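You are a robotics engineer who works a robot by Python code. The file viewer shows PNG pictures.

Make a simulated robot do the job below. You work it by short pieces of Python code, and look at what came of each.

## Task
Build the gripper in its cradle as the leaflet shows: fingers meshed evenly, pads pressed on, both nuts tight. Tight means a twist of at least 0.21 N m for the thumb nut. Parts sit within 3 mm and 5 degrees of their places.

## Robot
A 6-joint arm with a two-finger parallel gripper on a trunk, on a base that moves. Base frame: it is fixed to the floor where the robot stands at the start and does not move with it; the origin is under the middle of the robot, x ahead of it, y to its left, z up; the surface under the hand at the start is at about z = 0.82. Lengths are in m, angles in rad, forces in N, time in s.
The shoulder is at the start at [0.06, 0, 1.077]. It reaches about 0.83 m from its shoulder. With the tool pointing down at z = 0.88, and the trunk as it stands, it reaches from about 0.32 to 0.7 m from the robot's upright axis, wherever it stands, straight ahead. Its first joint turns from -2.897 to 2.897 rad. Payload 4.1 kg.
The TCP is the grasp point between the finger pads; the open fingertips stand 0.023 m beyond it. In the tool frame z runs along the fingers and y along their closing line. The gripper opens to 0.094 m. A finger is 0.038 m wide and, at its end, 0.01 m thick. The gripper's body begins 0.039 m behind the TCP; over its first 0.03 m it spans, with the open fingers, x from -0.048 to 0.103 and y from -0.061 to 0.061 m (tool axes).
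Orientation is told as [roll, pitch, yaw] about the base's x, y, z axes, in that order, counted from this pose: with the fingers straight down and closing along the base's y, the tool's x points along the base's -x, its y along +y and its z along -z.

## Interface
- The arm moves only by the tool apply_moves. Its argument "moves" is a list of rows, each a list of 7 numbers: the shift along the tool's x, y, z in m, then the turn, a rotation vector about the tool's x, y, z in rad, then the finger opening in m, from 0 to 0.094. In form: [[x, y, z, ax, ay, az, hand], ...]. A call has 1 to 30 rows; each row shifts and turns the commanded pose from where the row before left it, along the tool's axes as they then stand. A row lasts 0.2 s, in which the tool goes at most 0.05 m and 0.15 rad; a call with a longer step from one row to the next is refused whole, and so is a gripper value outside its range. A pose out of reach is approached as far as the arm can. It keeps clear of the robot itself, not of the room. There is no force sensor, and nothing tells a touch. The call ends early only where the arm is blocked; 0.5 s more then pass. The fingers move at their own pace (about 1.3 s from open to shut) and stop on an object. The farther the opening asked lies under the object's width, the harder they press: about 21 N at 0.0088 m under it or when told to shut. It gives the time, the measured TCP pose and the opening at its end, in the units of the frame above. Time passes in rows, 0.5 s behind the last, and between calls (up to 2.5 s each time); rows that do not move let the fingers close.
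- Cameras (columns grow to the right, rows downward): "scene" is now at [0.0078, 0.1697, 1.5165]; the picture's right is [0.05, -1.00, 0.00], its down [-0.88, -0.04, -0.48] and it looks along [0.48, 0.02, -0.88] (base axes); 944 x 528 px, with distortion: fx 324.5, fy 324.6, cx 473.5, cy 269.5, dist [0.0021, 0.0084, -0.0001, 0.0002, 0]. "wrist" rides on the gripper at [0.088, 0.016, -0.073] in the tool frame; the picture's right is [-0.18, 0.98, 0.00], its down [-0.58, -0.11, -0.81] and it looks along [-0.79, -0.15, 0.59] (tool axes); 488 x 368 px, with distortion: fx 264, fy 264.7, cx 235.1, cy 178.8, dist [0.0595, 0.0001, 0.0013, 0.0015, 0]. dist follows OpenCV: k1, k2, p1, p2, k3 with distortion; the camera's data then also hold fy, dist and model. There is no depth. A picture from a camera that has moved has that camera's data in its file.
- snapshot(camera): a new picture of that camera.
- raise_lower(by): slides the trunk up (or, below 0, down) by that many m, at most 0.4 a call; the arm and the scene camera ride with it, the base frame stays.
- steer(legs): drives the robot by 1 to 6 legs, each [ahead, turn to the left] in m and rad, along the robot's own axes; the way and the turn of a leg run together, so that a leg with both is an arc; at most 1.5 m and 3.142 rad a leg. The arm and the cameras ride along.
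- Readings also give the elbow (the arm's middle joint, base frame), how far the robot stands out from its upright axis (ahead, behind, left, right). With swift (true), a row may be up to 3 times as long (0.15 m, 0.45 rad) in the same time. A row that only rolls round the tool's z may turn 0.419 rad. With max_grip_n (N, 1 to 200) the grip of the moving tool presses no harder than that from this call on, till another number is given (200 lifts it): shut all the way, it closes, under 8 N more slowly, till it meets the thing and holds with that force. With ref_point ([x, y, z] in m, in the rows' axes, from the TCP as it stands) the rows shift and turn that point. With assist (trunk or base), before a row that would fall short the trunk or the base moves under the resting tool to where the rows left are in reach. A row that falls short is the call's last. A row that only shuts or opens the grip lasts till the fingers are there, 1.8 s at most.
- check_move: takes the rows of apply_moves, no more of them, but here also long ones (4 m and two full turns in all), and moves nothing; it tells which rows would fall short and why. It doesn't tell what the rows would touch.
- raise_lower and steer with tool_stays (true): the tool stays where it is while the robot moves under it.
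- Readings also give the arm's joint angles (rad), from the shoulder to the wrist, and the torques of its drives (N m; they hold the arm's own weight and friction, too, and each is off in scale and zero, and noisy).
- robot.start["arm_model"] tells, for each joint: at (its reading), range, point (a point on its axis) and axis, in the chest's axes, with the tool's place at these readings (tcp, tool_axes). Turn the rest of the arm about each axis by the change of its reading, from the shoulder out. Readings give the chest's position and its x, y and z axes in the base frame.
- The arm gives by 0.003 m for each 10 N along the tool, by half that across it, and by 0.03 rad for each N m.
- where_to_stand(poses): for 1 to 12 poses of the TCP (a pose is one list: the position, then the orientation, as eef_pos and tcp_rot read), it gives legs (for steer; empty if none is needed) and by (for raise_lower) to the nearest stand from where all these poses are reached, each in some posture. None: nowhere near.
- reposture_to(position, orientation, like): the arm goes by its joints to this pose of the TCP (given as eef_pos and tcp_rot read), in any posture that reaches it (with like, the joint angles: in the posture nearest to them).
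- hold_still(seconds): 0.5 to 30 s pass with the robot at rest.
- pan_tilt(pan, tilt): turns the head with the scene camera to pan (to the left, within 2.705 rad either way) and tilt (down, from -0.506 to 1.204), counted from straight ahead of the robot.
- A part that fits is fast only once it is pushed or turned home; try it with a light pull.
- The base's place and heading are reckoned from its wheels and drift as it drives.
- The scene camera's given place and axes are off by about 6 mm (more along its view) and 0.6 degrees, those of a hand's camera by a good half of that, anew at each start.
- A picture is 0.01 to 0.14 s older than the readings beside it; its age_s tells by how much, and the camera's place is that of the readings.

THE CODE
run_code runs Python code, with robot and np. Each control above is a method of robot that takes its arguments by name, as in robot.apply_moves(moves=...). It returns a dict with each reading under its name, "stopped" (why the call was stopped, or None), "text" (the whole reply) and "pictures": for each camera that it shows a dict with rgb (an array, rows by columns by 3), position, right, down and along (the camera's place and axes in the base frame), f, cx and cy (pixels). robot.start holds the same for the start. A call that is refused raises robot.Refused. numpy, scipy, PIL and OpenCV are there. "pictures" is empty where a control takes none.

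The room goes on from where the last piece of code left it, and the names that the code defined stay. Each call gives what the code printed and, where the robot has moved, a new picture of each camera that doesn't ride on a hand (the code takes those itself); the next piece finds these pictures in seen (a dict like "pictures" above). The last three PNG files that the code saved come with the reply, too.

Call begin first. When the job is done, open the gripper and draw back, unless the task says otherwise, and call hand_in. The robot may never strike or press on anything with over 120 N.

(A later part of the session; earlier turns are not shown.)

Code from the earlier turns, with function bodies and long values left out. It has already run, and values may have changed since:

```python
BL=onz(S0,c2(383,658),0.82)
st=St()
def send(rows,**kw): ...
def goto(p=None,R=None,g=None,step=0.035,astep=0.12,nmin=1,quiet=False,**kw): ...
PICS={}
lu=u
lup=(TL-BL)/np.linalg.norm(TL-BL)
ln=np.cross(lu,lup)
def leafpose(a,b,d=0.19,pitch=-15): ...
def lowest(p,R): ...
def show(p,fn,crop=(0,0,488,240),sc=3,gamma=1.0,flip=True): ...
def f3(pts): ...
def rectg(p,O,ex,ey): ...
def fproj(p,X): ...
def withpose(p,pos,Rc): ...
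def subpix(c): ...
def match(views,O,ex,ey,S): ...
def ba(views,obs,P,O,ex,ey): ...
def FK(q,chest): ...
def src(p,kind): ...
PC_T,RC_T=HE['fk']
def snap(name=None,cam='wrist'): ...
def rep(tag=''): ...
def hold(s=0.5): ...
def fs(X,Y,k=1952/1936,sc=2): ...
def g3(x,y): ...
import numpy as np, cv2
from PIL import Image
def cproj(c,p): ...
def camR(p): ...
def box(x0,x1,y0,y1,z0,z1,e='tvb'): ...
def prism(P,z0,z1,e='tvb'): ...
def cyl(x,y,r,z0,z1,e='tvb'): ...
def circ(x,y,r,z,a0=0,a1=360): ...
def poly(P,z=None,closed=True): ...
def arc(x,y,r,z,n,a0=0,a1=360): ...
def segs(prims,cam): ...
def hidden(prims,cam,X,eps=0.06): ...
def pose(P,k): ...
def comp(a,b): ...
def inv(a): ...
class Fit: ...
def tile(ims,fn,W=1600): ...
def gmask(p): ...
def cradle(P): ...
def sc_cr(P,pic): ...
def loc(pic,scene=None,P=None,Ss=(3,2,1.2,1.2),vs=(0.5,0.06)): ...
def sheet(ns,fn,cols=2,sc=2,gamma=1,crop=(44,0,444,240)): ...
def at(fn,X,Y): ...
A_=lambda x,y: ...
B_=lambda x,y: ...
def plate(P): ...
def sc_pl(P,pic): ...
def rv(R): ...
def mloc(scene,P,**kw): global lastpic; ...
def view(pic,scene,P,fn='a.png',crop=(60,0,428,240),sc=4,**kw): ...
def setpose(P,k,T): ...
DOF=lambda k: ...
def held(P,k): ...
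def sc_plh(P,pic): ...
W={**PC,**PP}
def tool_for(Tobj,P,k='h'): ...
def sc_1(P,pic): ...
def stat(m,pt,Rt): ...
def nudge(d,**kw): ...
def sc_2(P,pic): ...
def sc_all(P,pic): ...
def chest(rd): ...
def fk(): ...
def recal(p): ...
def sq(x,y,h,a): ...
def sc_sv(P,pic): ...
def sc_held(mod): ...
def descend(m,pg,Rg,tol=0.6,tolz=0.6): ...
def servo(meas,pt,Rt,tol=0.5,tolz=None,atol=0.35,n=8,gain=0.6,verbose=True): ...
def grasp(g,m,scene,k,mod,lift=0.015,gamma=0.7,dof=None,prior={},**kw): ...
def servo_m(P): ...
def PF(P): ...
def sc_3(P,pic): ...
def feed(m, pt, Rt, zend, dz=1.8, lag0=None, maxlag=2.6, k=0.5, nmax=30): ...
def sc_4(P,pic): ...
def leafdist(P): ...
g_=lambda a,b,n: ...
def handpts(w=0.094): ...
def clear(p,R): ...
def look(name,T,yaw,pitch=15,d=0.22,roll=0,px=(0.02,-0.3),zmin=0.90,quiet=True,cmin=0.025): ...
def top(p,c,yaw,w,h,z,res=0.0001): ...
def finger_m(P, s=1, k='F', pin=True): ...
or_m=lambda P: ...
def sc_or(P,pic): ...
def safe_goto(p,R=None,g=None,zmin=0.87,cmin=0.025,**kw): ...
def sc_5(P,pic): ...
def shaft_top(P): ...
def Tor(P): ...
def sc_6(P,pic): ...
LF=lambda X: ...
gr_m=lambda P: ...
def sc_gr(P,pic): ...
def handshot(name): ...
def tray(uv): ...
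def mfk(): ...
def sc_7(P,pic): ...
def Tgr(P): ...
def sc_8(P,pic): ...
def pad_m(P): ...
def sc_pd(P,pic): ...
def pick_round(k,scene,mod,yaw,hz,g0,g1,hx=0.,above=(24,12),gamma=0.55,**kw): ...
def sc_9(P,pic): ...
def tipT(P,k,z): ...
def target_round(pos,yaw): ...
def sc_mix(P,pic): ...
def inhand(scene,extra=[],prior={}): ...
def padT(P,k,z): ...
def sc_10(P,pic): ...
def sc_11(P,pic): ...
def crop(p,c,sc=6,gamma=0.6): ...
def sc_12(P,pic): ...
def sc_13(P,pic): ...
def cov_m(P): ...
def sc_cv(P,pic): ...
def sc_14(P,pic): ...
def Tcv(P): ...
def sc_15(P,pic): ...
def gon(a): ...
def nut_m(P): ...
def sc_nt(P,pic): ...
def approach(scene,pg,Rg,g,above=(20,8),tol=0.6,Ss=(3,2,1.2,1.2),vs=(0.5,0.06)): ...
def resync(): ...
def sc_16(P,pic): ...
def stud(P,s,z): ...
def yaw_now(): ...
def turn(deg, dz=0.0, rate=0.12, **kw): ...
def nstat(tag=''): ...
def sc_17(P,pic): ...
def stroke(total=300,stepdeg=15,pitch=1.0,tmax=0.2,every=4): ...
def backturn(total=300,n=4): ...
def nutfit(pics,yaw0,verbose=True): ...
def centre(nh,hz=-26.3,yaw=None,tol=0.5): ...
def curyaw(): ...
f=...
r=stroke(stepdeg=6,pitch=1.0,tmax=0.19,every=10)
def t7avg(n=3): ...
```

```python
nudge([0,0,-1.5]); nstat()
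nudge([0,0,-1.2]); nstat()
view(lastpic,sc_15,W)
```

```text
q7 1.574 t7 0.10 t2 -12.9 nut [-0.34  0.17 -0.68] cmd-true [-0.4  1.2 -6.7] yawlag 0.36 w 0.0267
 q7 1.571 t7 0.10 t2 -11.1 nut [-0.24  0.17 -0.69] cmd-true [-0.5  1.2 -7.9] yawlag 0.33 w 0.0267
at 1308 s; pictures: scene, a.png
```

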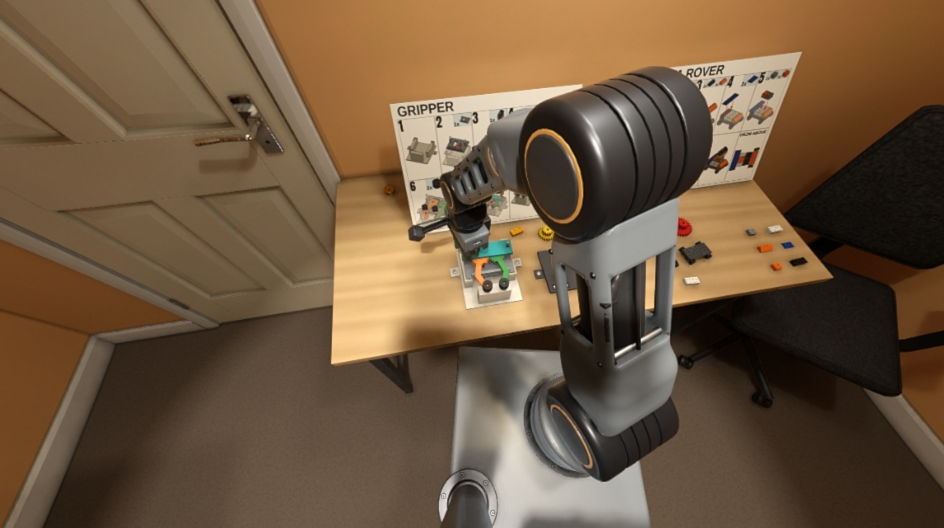

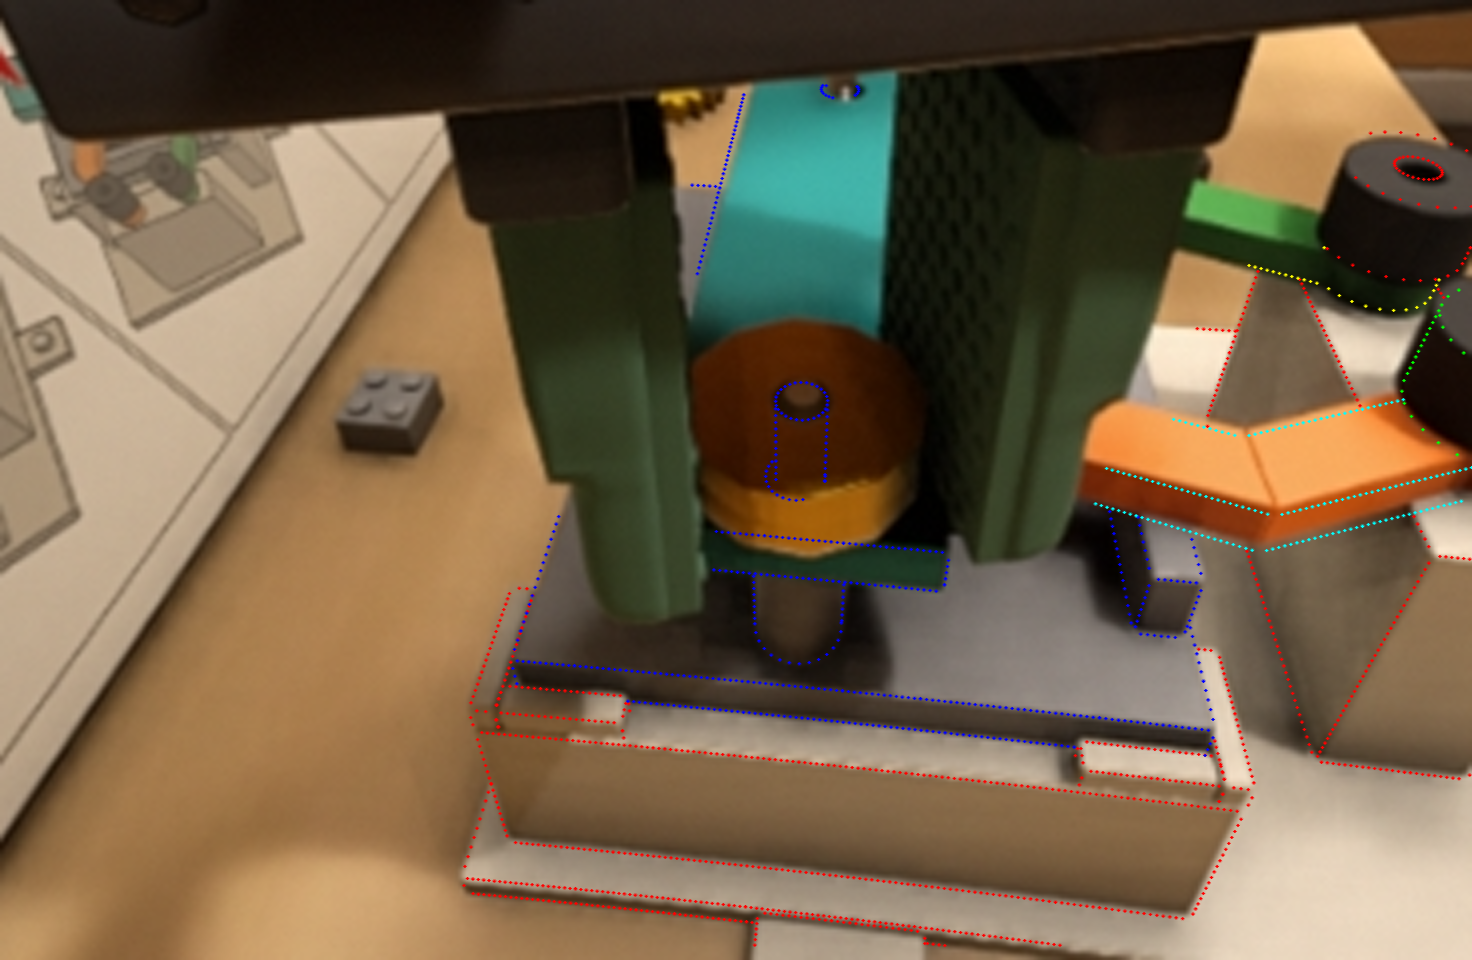

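```python
for i in range(12):
    turn(5,dz=-0.03); t=st.last['joint torques']; 
    print('q7 %.3f t7 %.2f t2 %.1f'%(st.last['joint angles'][6],t[6],t[1]),'w',st.last['gripper_width'],'yawlag %.2f'%rv(fk()[1]@st.R.T)[2],'z %.1f'%(fk()[0][2]*1e3))
    if t[6]>0.40: break
nstat()
view(lastpic,sc_15,W)
```

```text
q7 1.662 t7 0.22 t2 -11.4 w 0.0267 yawlag 0.39 z 919.8
q7 1.747 t7 0.24 t2 -10.9 w 0.0267 yawlag 0.42 z 919.8
q7 1.838 t7 0.26 t2 -11.4 w 0.0267 yawlag 0.55 z 919.8
q7 1.923 t7 0.22 t2 -10.3 w 0.0267 yawlag 0.53 z 919.4
q7 2.019 t7 0.21 t2 -11.1 w 0.0267 yawlag 0.57 z 919.8
q7 2.100 t7 0.31 t2 -11.7 w 0.0267 yawlag 0.67 z 919.8
q7 2.190 t7 0.29 t2 -11.1 w 0.0267 yawlag 0.63 z 920.2
q7 2.276 t7 0.23 t2 -11.5 w 0.0268 yawlag 0.50 z 919.5
q7 2.363 t7 0.24 t2 -11.6 w 0.0271 yawlag 0.51 z 919.5
q7 2.454 t7 0.20 t2 -11.3 w 0.027 yawlag 0.25 z 919.5
q7 2.541 t7 0.14 t2 -12.1 w 0.0269 yawlag 0.27 z 919.0
q7 2.628 t7 0.08 t2 -12.5 w 0.0262 yawlag 0.28 z 918.7
 q7 2.628 t7 0.08 t2 -12.5 nut [-0.28  0.05 -1.79] cmd-true [-0.1  1.2 -7.1] yawlag 0.26 w 0.0262
at 1315 s; pictures: scene, a.png
```

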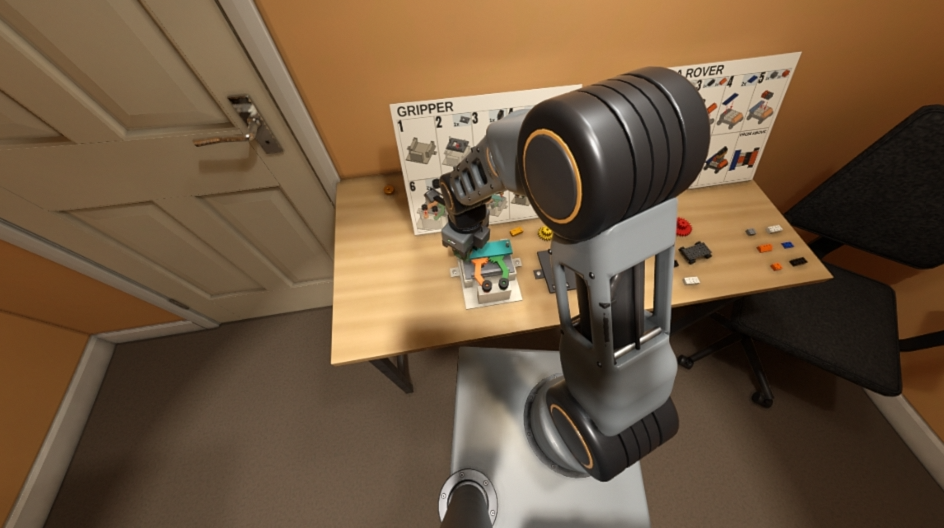

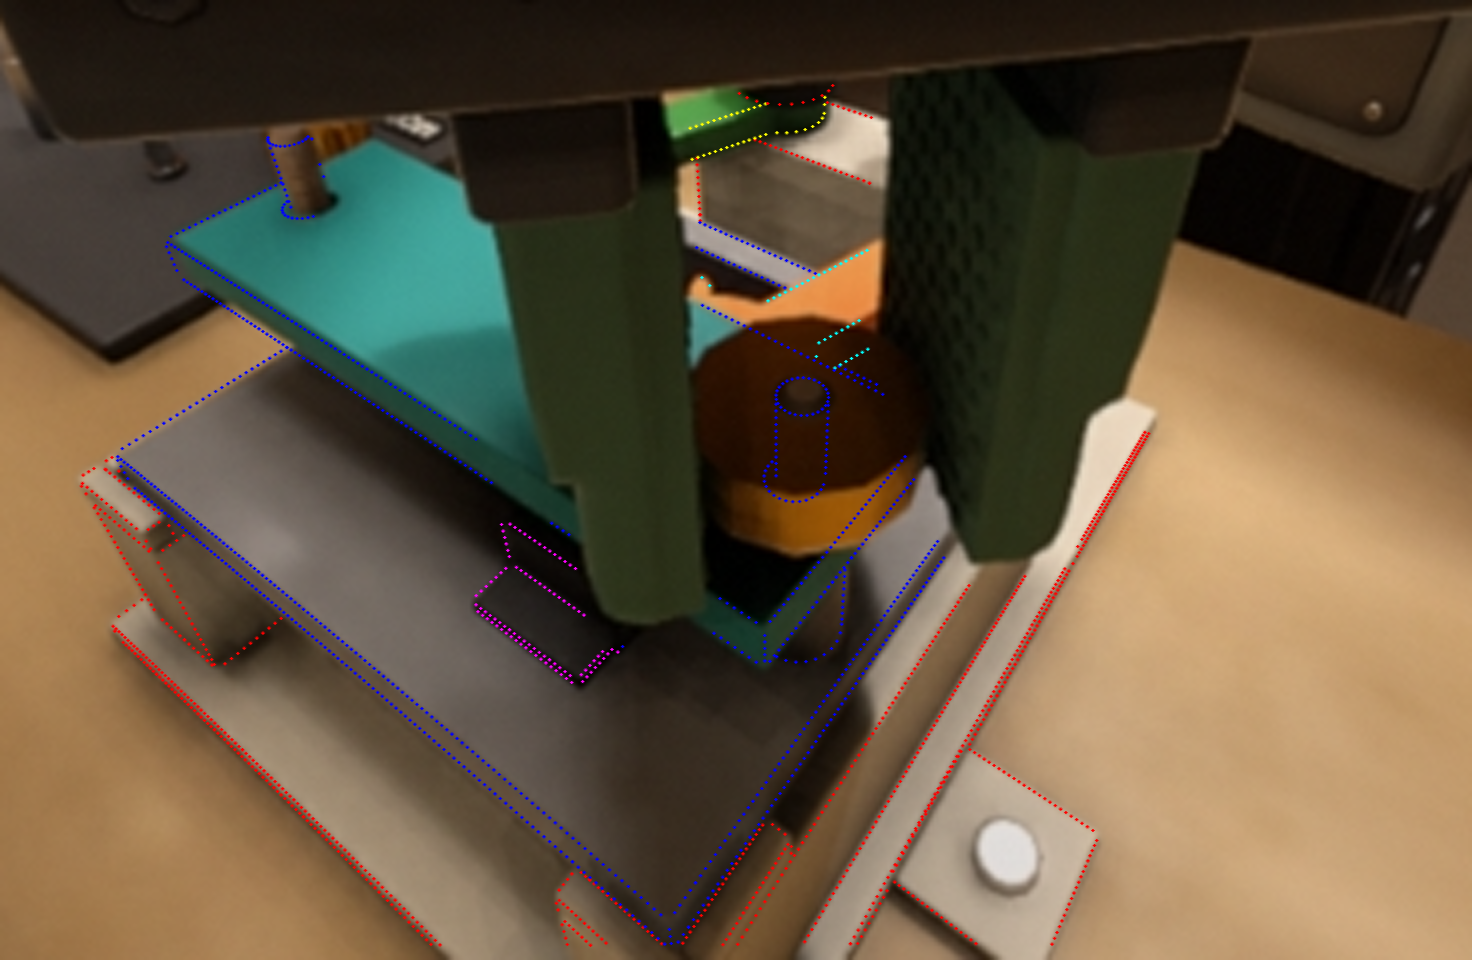

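```python
nudge([0,0,1.0])
ps=backturn(total=120,n=3)
nh=0.0
for y0 in (180,190,200):
    f=nutfit(ps,y0)
print(curyaw())
Image.fromarray(f.draw(2,crop=(60,0,428,240),sc=4)).save('b.png')
Image.fromarray(f.draw(3,crop=(60,0,428,240),sc=4)).save('a.png')
```

```text
n [1055, 915, 1032, 882] med|r| [0.37, 0.37, 0.3, 0.31]
Nx 397.97(0.06)  Ny 197.13(0.07)  Nz 893.11(0.08)  Nrz 178.24(0.93)  Px -0.15(0.04)  Py -0.17(0.03)  Prz -0.58(0.04)
nut rel. stud [0.16 0.14 0.2 ] rz 178.2
n [1053, 916, 1024, 878] med|r| [0.36, 0.37, 0.3, 0.32]
Nx 397.98(0.06)  Ny 197.16(0.07)  Nz 893.12(0.08)  Nrz 181.90(0.97)  Px -0.14(0.04)  Py -0.16(0.03)  Prz -0.58(0.04)
nut rel. stud [0.16 0.15 0.2 ] rz 181.9
n [1051, 916, 1036, 874] med|r| [0.36, 0.38, 0.3, 0.31]
Nx 397.97(0.06)  Ny 197.13(0.07)  Nz 893.11(0.08)  Nrz 207.69(0.92)  Px -0.15(0.04)  Py -0.16(0.03)  Prz -0.58(0.04)
nut rel. stud [0.16 0.13 0.19] rz 207.7
-0.9105432016645085
at 1323 s; pictures: scene, b.png, a.png
```

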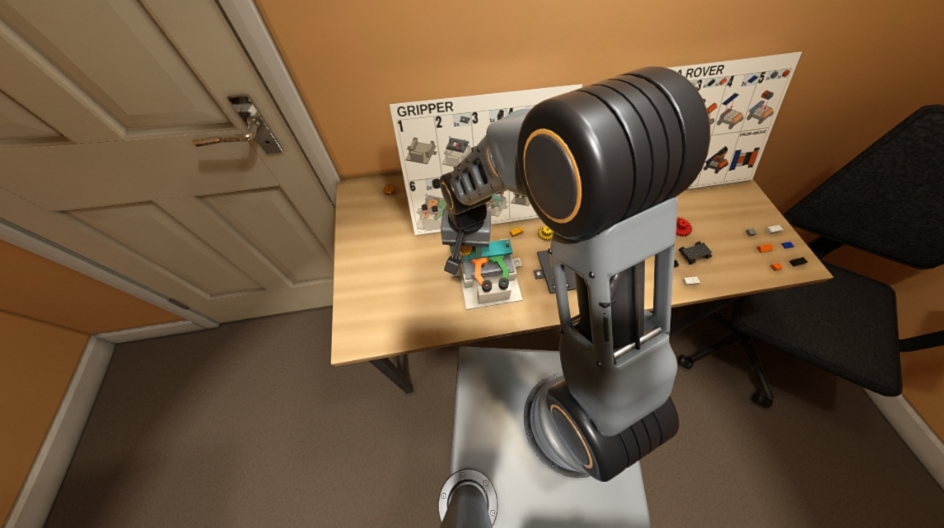

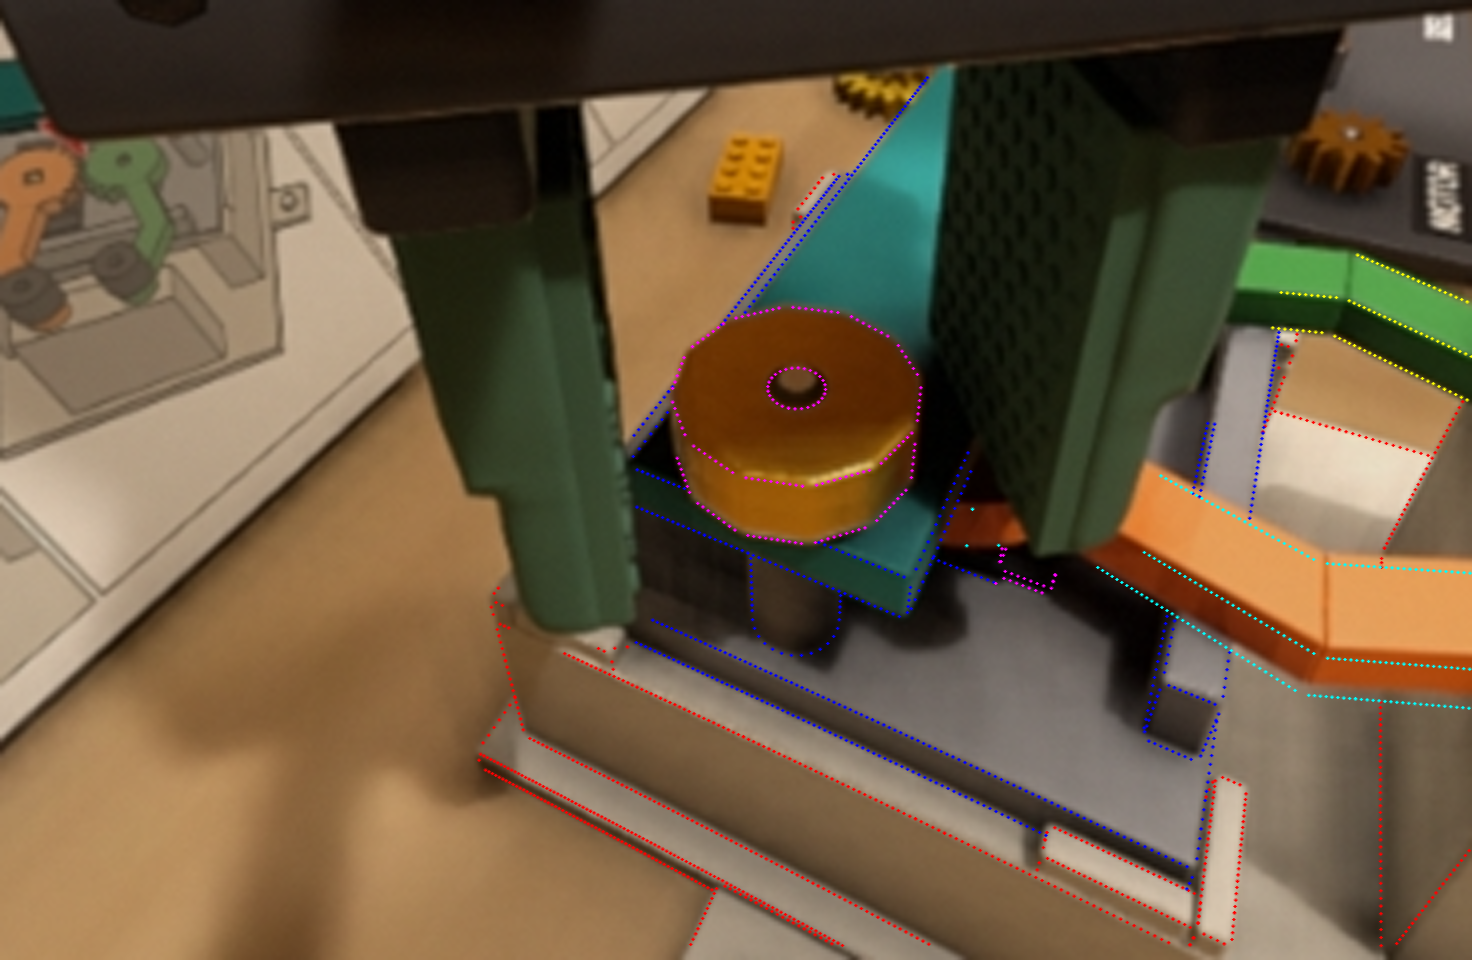

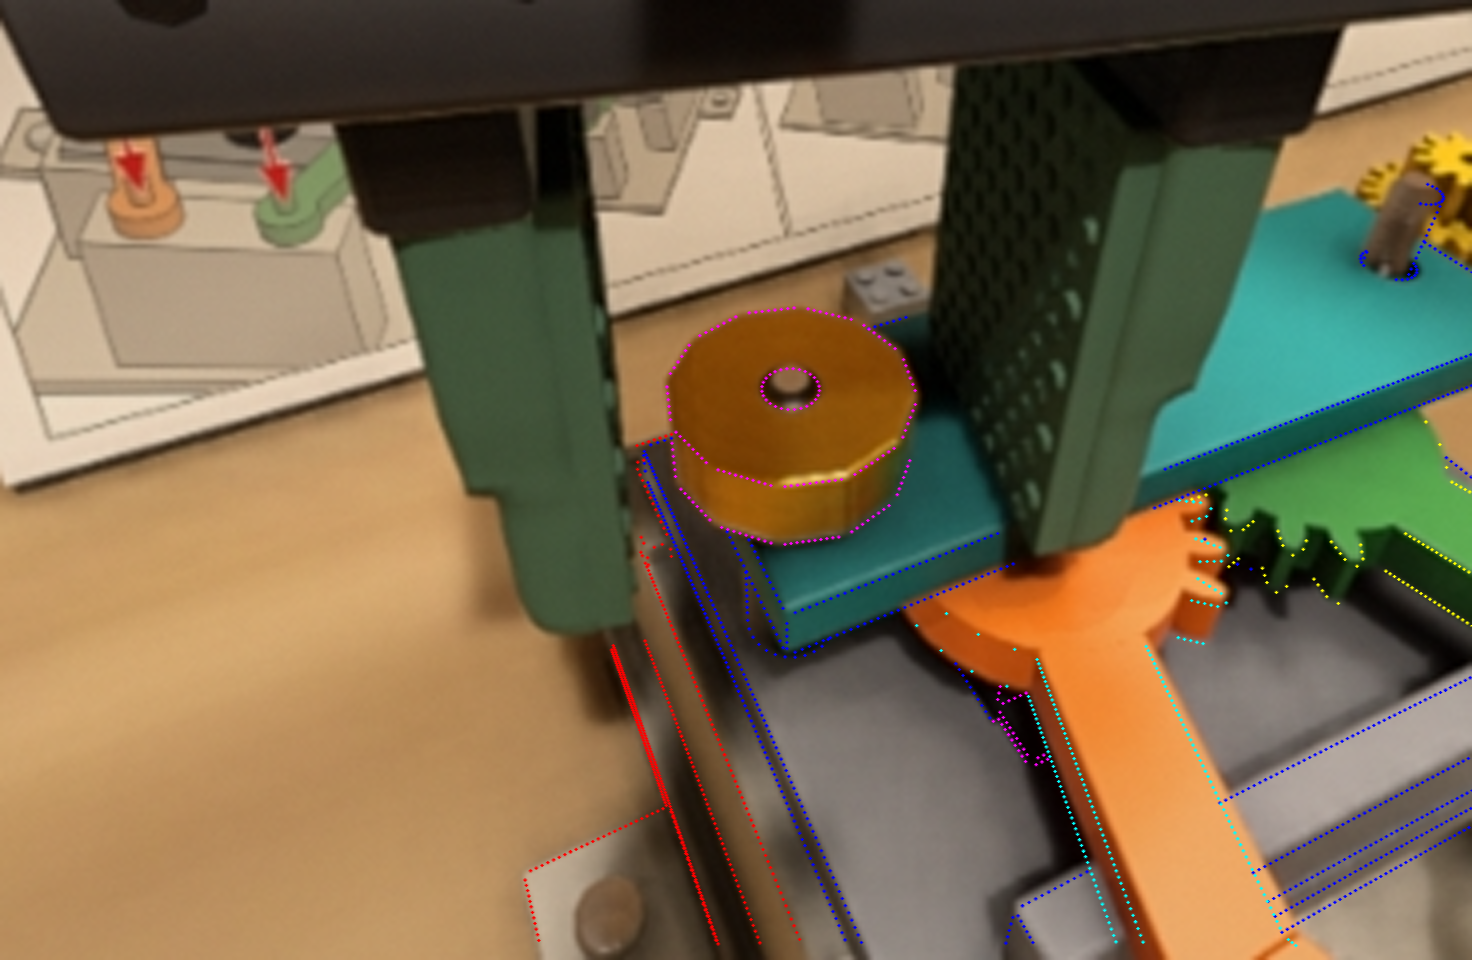

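```python
for k in ['Px','Py','Prz']: W[k]=f.P[k]
# nut flats: fit angle 178 with bias +6.5 against hand yaw
turn(-(22.0-curyaw()))   # to yaw 22
centre(0.2,hz=-26.0,yaw=22.0)
send([[0,0,0,0,0,0,0.0]],max_grip_n=200); hold(0.8)
nstat('gripped')
pg0=lastpic
def tighten(n,deg=4,dz=-0.02):
    for i in range(n):
        turn(deg,dz=dz); t=st.last['joint torques']; 
        print('yaw %.1f q7 %.3f t7 %.2f t2 %.1f'%(curyaw(),st.last['joint angles'][6],t[6],t[1]),'w',st.last['gripper_width'],'yawlag %.2f'%rv(fk()[1]@st.R.T)[2],'z %.1f'%(fk()[0][2]*1e3))
tighten(6)
nstat()
view(lastpic,sc_15,W)
```

```text
servo 2 err [-0.02 -0.41  0.41] [-0.05 -0.05 -0.03] cmd-true [-1.4  0.8 -5.8]
gripped q7 0.138 t7 0.04 t2 -12.9 nut [-0.45  0.5  -1.38] cmd-true [-1.   1.  -6.2] yawlag 0.08 w 0.0272
yaw 18.0 q7 0.202 t7 0.18 t2 -12.8 w 0.0266 yawlag 0.49 z 918.3
yaw 14.0 q7 0.276 t7 0.09 t2 -13.7 w 0.0263 yawlag 0.29 z 919.0
yaw 10.0 q7 0.358 t7 -0.02 t2 -13.2 w 0.0258 yawlag -0.08 z 918.1
yaw 6.0 q7 0.417 t7 0.25 t2 -13.7 w 0.0253 yawlag 0.31 z 918.7
yaw 2.0 q7 0.480 t7 0.26 t2 -14.3 w 0.0249 yawlag 0.70 z 918.7
yaw -2.0 q7 0.552 t7 0.30 t2 -13.2 w 0.0249 yawlag 0.66 z 918.7
 q7 0.552 t7 0.30 t2 -13.2 nut [-0.01  0.19 -1.29] cmd-true [-1.4  1.3 -6.4] yawlag 0.80 w 0.0249
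at 1332 s; pictures: scene, a.png
```

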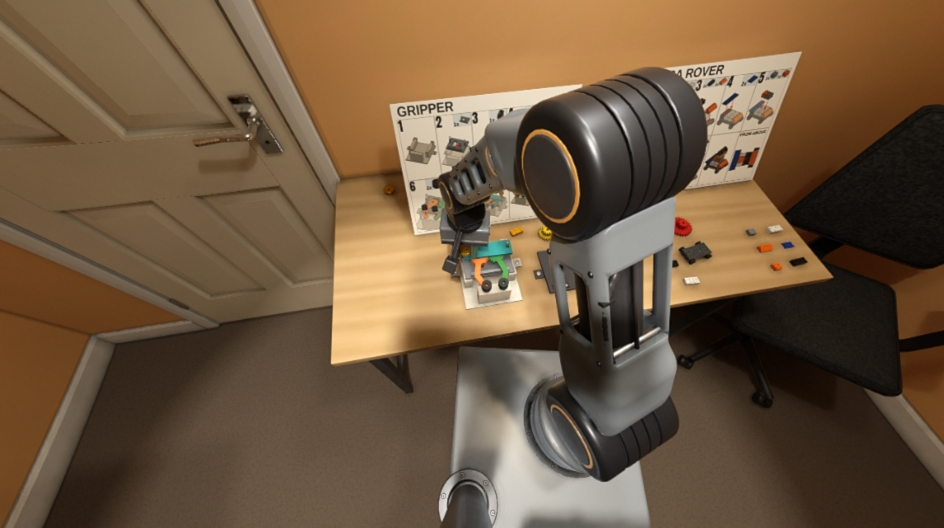

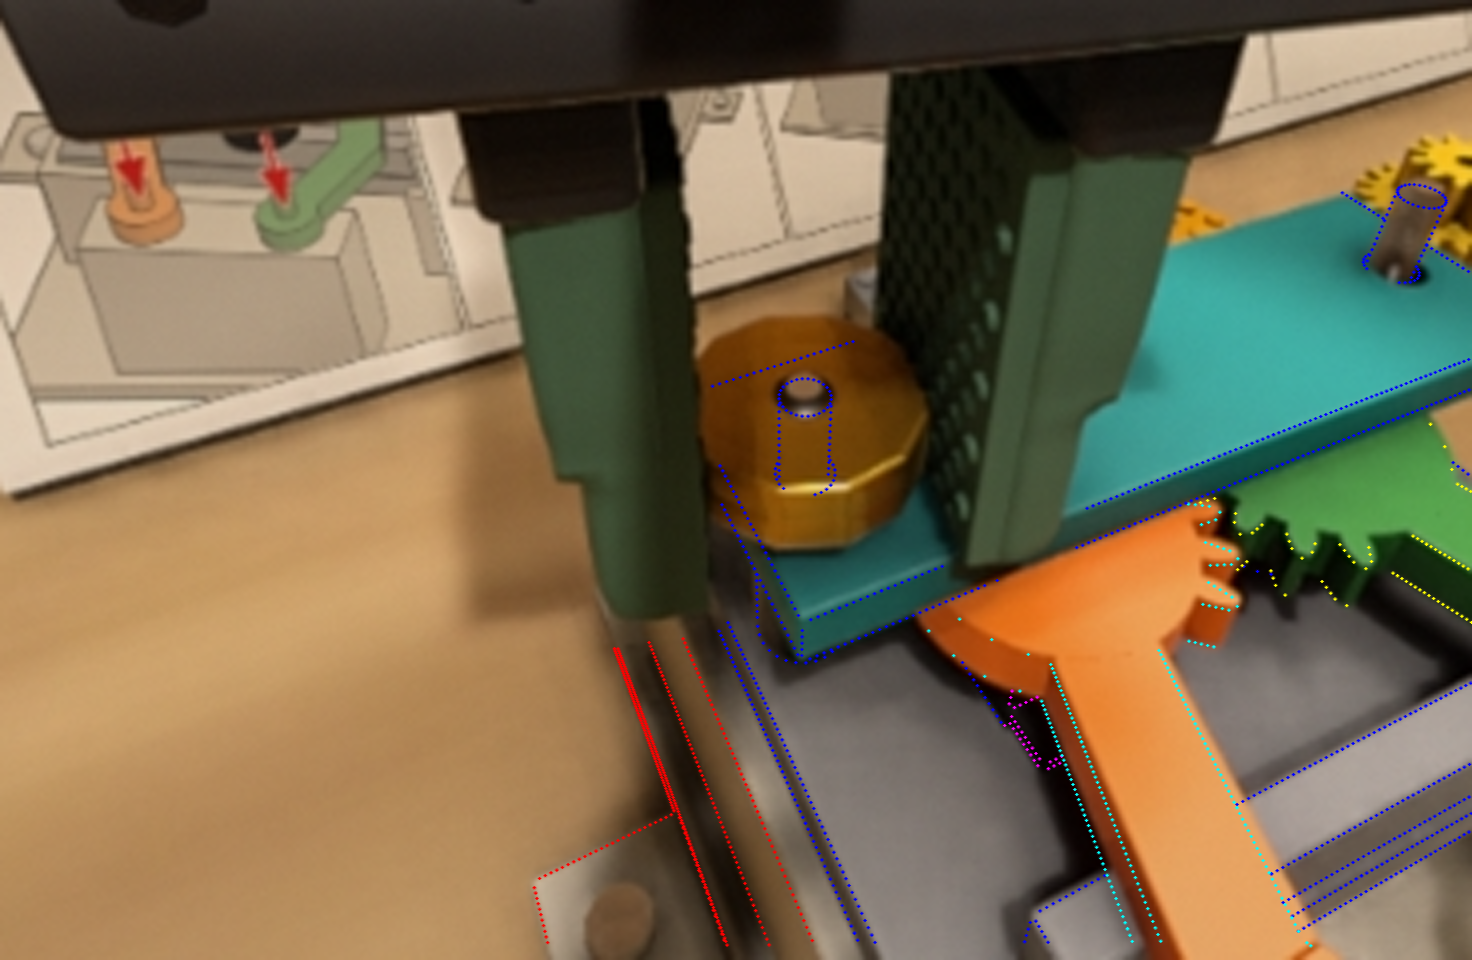

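```python
tighten(5)
nstat()
view(lastpic,sc_15,W)
```

```text
yaw -6.0 q7 0.618 t7 0.35 t2 -13.2 w 0.0249 yawlag 0.88 z 918.7
yaw -10.0 q7 0.695 t7 0.34 t2 -13.2 w 0.0249 yawlag 0.47 z 918.7
yaw -14.0 q7 0.759 t7 0.34 t2 -13.1 w 0.0249 yawlag 0.80 z 919.0
yaw -18.0 q7 0.834 t7 0.35 t2 -12.9 w 0.0249 yawlag 0.67 z 918.9
yaw -22.0 q7 0.899 t7 0.33 t2 -12.8 w 0.0249 yawlag 0.94 z 918.7
 q7 0.899 t7 0.33 t2 -12.8 nut [-0.49  0.4  -1.14] cmd-true [-0.7  1.2 -6.7] yawlag 0.85 w 0.0249
at 1334 s; pictures: scene, a.png
```

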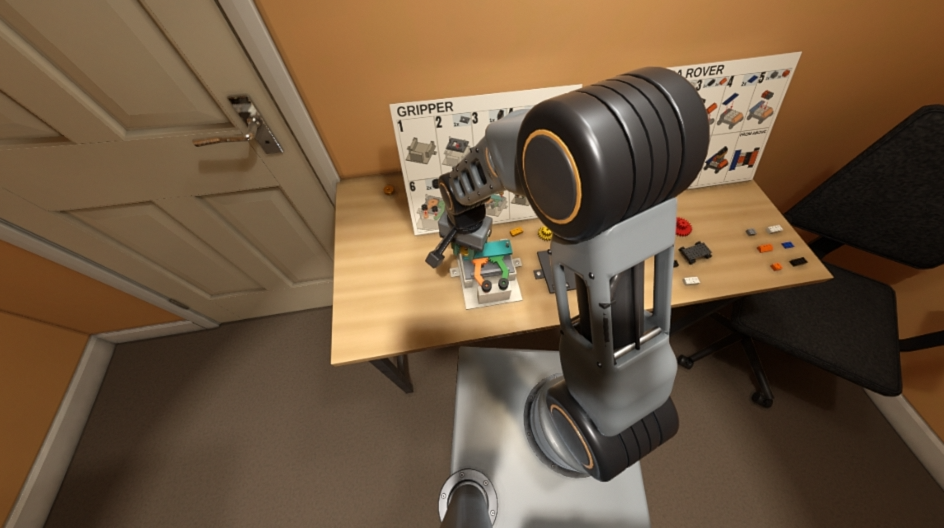

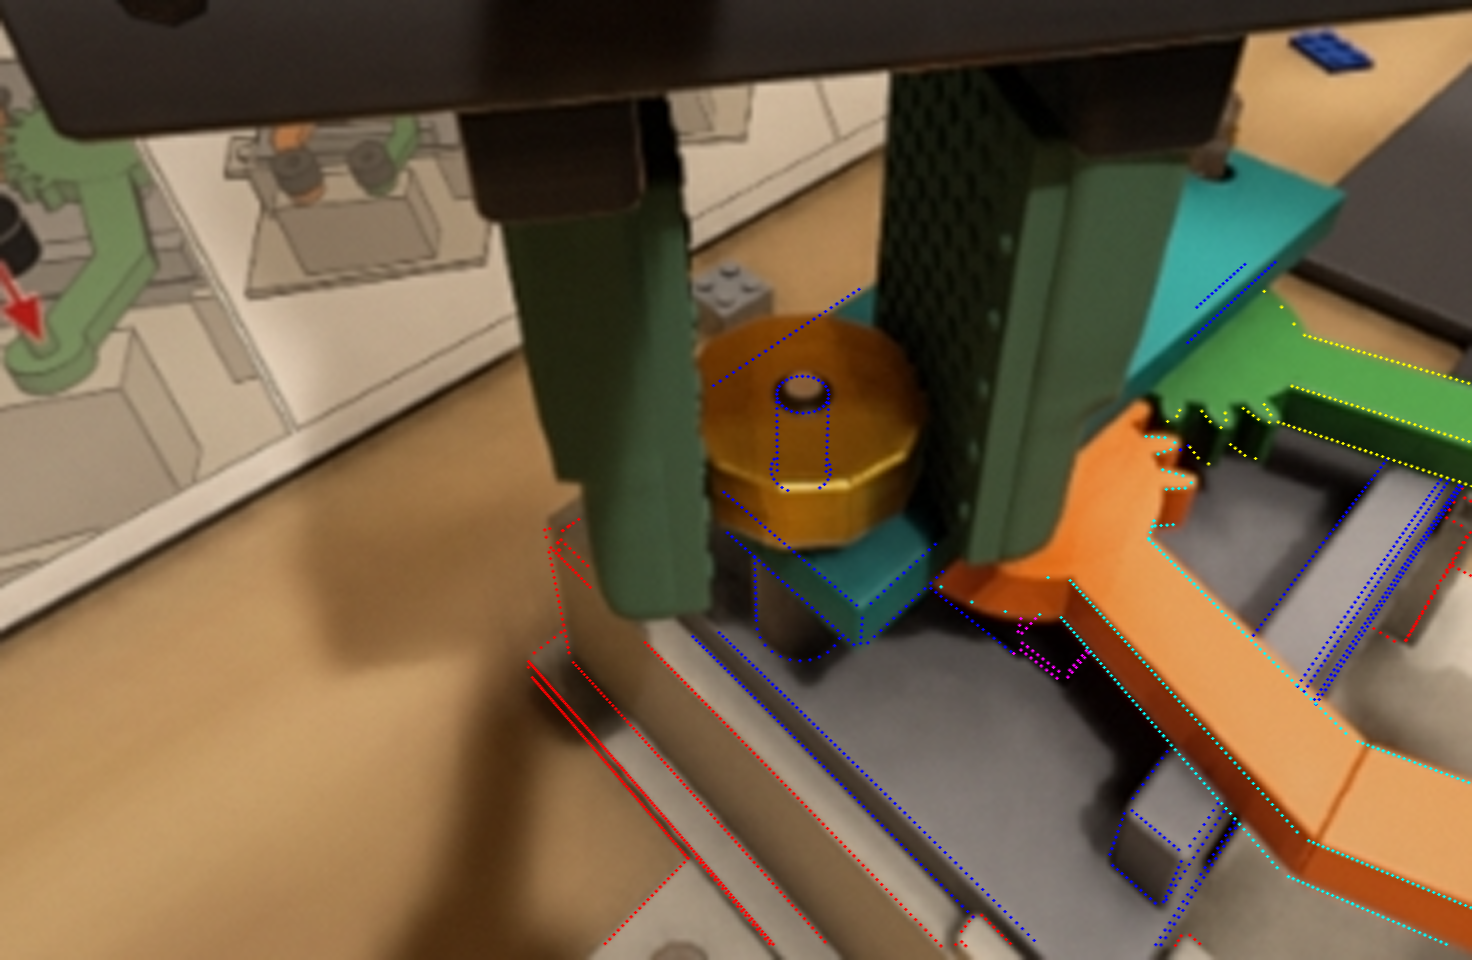

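```python
def tighten(n,deg=4,dz=-0.02,tmax=0.405):
    hist=[];w0=st.last['gripper_width']
    for i in range(n):
        turn(deg,dz=dz); t=st.last['joint torques']; hist.append(t[6])
        print('yaw %.1f q7 %.3f t7 %.2f t2 %.1f'%(curyaw(),st.last['joint angles'][6],t[6],t[1]),'w',st.last['gripper_width'],'yawlag %.2f'%rv(fk()[1]@st.R.T)[2],'z %.1f'%(fk()[0][2]*1e3))
        if len(hist)>1 and np.mean(hist[-2:])>tmax: break
        if st.last['gripper_width']>w0+0.0005: print('camming'); break
        w0=min(w0,st.last['gripper_width'])
tighten(10)
nstat()
view(lastpic,sc_15,W)
```

```text
yaw -26.0 q7 0.974 t7 0.33 t2 -14.0 w 0.0249 yawlag 0.48 z 918.6
yaw -30.0 q7 1.040 t7 0.34 t2 -13.1 w 0.0249 yawlag 0.86 z 918.9
yaw -34.0 q7 1.112 t7 0.35 t2 -13.1 w 0.0249 yawlag 0.74 z 918.6
yaw -38.0 q7 1.180 t7 0.41 t2 -12.9 w 0.0253 yawlag 0.84 z 918.9
yaw -42.0 q7 1.253 t7 0.40 t2 -13.5 w 0.0253 yawlag 0.75 z 919.5
yaw -46.0 q7 1.319 t7 0.38 t2 -13.7 w 0.0253 yawlag 0.97 z 919.4
yaw -50.0 q7 1.393 t7 0.27 t2 -14.0 w 0.0253 yawlag 0.39 z 918.6
yaw -54.0 q7 1.457 t7 0.43 t2 -13.2 w 0.0253 yawlag 0.83 z 919.4
yaw -58.0 q7 1.527 t7 0.44 t2 -13.7 w 0.0253 yawlag 0.96 z 919.7
 q7 1.527 t7 0.44 t2 -13.7 nut [-0.79  0.18 -1.46] cmd-true [-0.2  1.6 -6.5] yawlag 0.96 w 0.0253
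at 1340 s; pictures: scene, a.png
```

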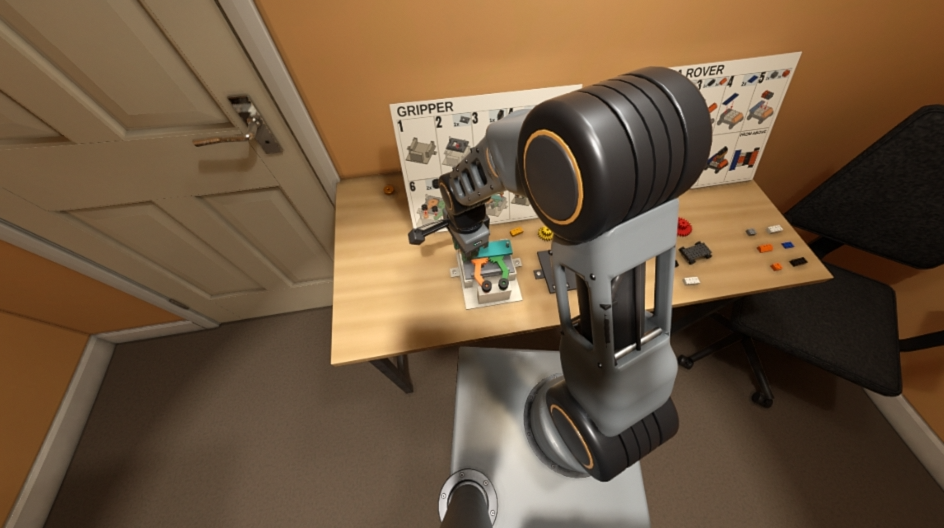

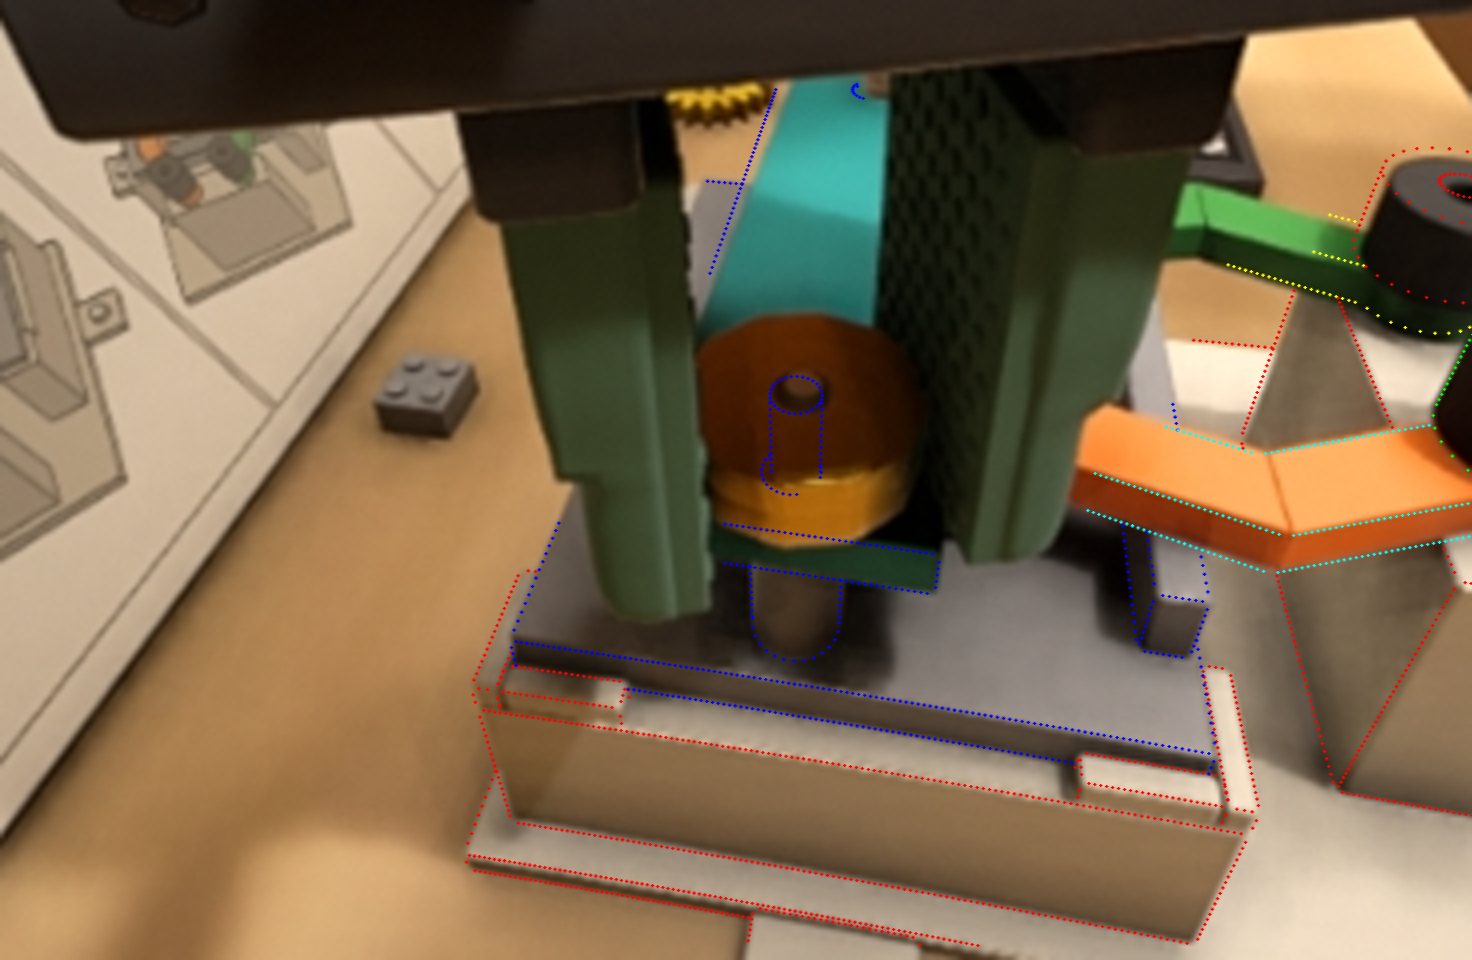

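```python
goto(g=0.042,quiet=True); hold(0.5)
goto(st.p+[0,0,0.05],step=0.01,quiet=True); hold(0.5); resync()
print(BL,lu,lup,ln)
T=(PF(W)[0]@[-20,0,25]+PF(W)[1])*1e-3
goto(g=0.09,quiet=True)
pa=[look('c1',T,-40,pitch=10,d=0.2),look('c2',T,13,pitch=10,d=0.2),look('c3',T,65,pitch=10,d=0.2)]
sheet(['c1','c2','c3'],'a.png',cols=2,sc=2)
```

```text
resync [ 1.7 -0.7  5.3] [0.05 0.13 0.35]
[0.4868 0.3438 0.82  ] [ 0.2128 -0.9771  0.    ] [0.4757 0.1036 0.8735] [-0.8535 -0.1859  0.4868]
at 1354 s; pictures: scene, a.png
```

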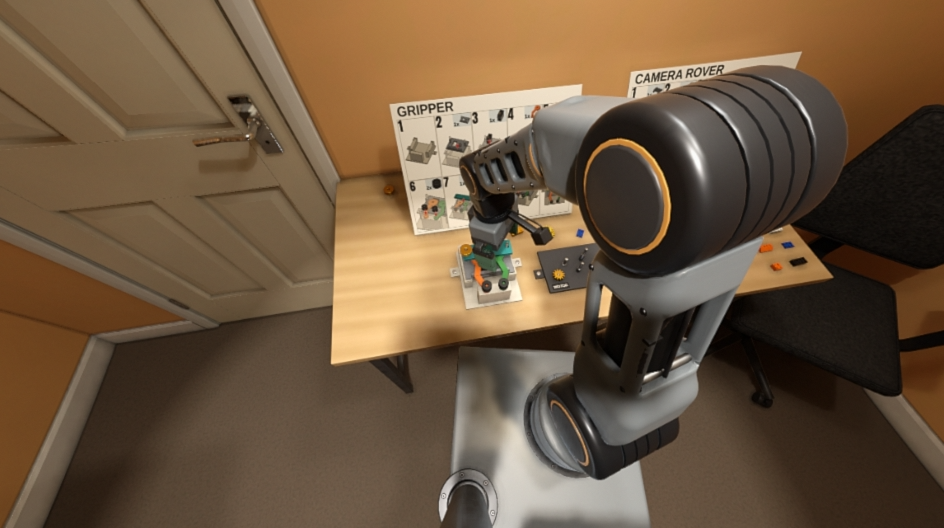

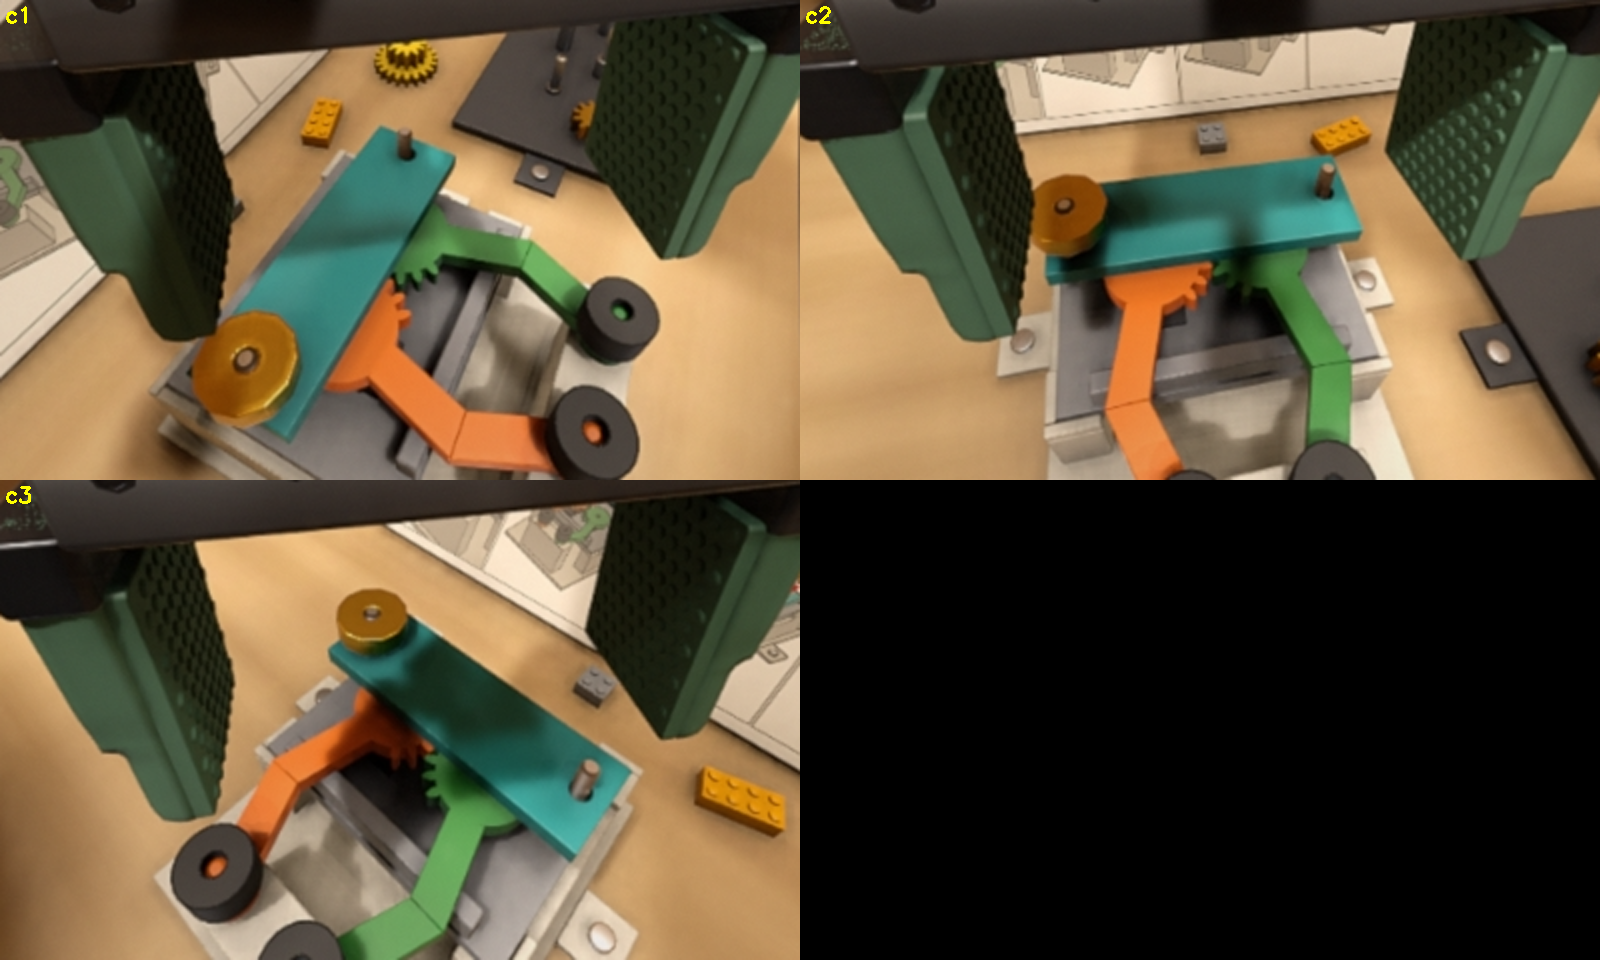

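```python
P=dict(W); c=stud(W,1,W['Kz']+W['Kt']); P['Nx'],P['Ny'],P['Nz'],P['Nrz']=c[0],c[1],c[2],0
f=Fit(sc_17,P,pa,(PC_T,RC_T),gmask).run(['Px','Py','Pz','Prz','Prx','Pry','Kx','Ky','Kz','Krz','Krx','Orz','Grz','Oz','Gz','Nx','Ny','Nz','Nrz'],Ss=(4,3,2,1.2,1.2),vs=(0.5,0.06))
Image.fromarray(np.vstack([f.draw(0,crop=(60,0,428,240),sc=3),f.draw(2,crop=(60,0,428,240),sc=3)])).save('a.png')
for k in ['Px','Py','Prz','Kx','Ky','Krz','Orz','Grz']: W[k]=f.P[k]
print(list(PICS.keys()))
```

```text
n [1250, 1016, 1130] med|r| [0.22, 0.19, 0.21]
Px -0.58(0.07)  Py 0.25(0.06)  Pz 36.47(0.17)  Prz 0.03(0.07)  Prx 0.24(0.12)  Pry 0.18(0.09)  Kx 7.68(0.10)  Ky -0.70(0.08)  Kz 28.50(0.21)  Krz -1.11(0.13)  Krx -0.57(0.26)  Orz 1.34(0.10)  Grz -1.05(0.10)  Oz 20.14(0.20)  Gz 20.22(0.19)  Nx 397.22(0.15)  Ny 197.17(0.09)  Nz 892.30(0.26)  Nrz -1.62(1.65)
['L45', 'L910', 'L78', 'L67', 'L23', 'c0', 'c1', 'p0', 'cal0', 'cal1', 'cal2', 'cal3', 'cal4', 'cal5', 'cal6', 'cal7', 'cal8', 'cal9', 'cal10', 'cal11', 'cal12', 'cal13', 'cal14', 'cal15', 'cal16', 'cal17', 'cal18', 'cal19', 'cal20', 'cal21', 'cal22', 'cal23', 'cal24', 'cal25', 'cr0', 'cr1', 'cr2', 'cr3', 'cr4', 'cr5', 'cr6', 'cr7', 'pl0', 'pl1', 'pl2', 'pl3', 'pl4', 'pl5', 'pl6', 'plg', 'plheld', 'a0', 'a1', 'a2', 'a3', 'sv0', 'sv1', 'sv2', 'sv3', 'sv4', 'sv5', 'Sheld', 'b0', 'b1', 'b2', 'b3', 'or0', 'or1', 'or6', 'or8', 'or9', 'Oheld', 'o30', 'd0', 'd1', 'd2', 'd3', 'g0', 'g1', 'g2', 'g3', 'h0', 'h1', 'g4', 'Gheld', 'gs0', 'gs1', 'gs2', 'gs3', 'gs4', 'g30', 'e0', 'e1', 'e2', 'e3', 'pd0', 'pd1', 'pd2', 'pd3', 'Dheld', 'p30', 'f0', 'f1', 'f2', 'pe0', 'pe1', 'pe2', 'q30', 'h2', 'h3', 'cv0', 'cv1', 'cv2', 'cv3', 'Kheld', 'k30', 'k0', 'k1', 'k2', 'k3', 'nb0', 'nb1', 'nb2', 'nb3', 'Nheld', 'n1_open', 'c2', 'c3']
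at 1354 s; pictures: a.png
```

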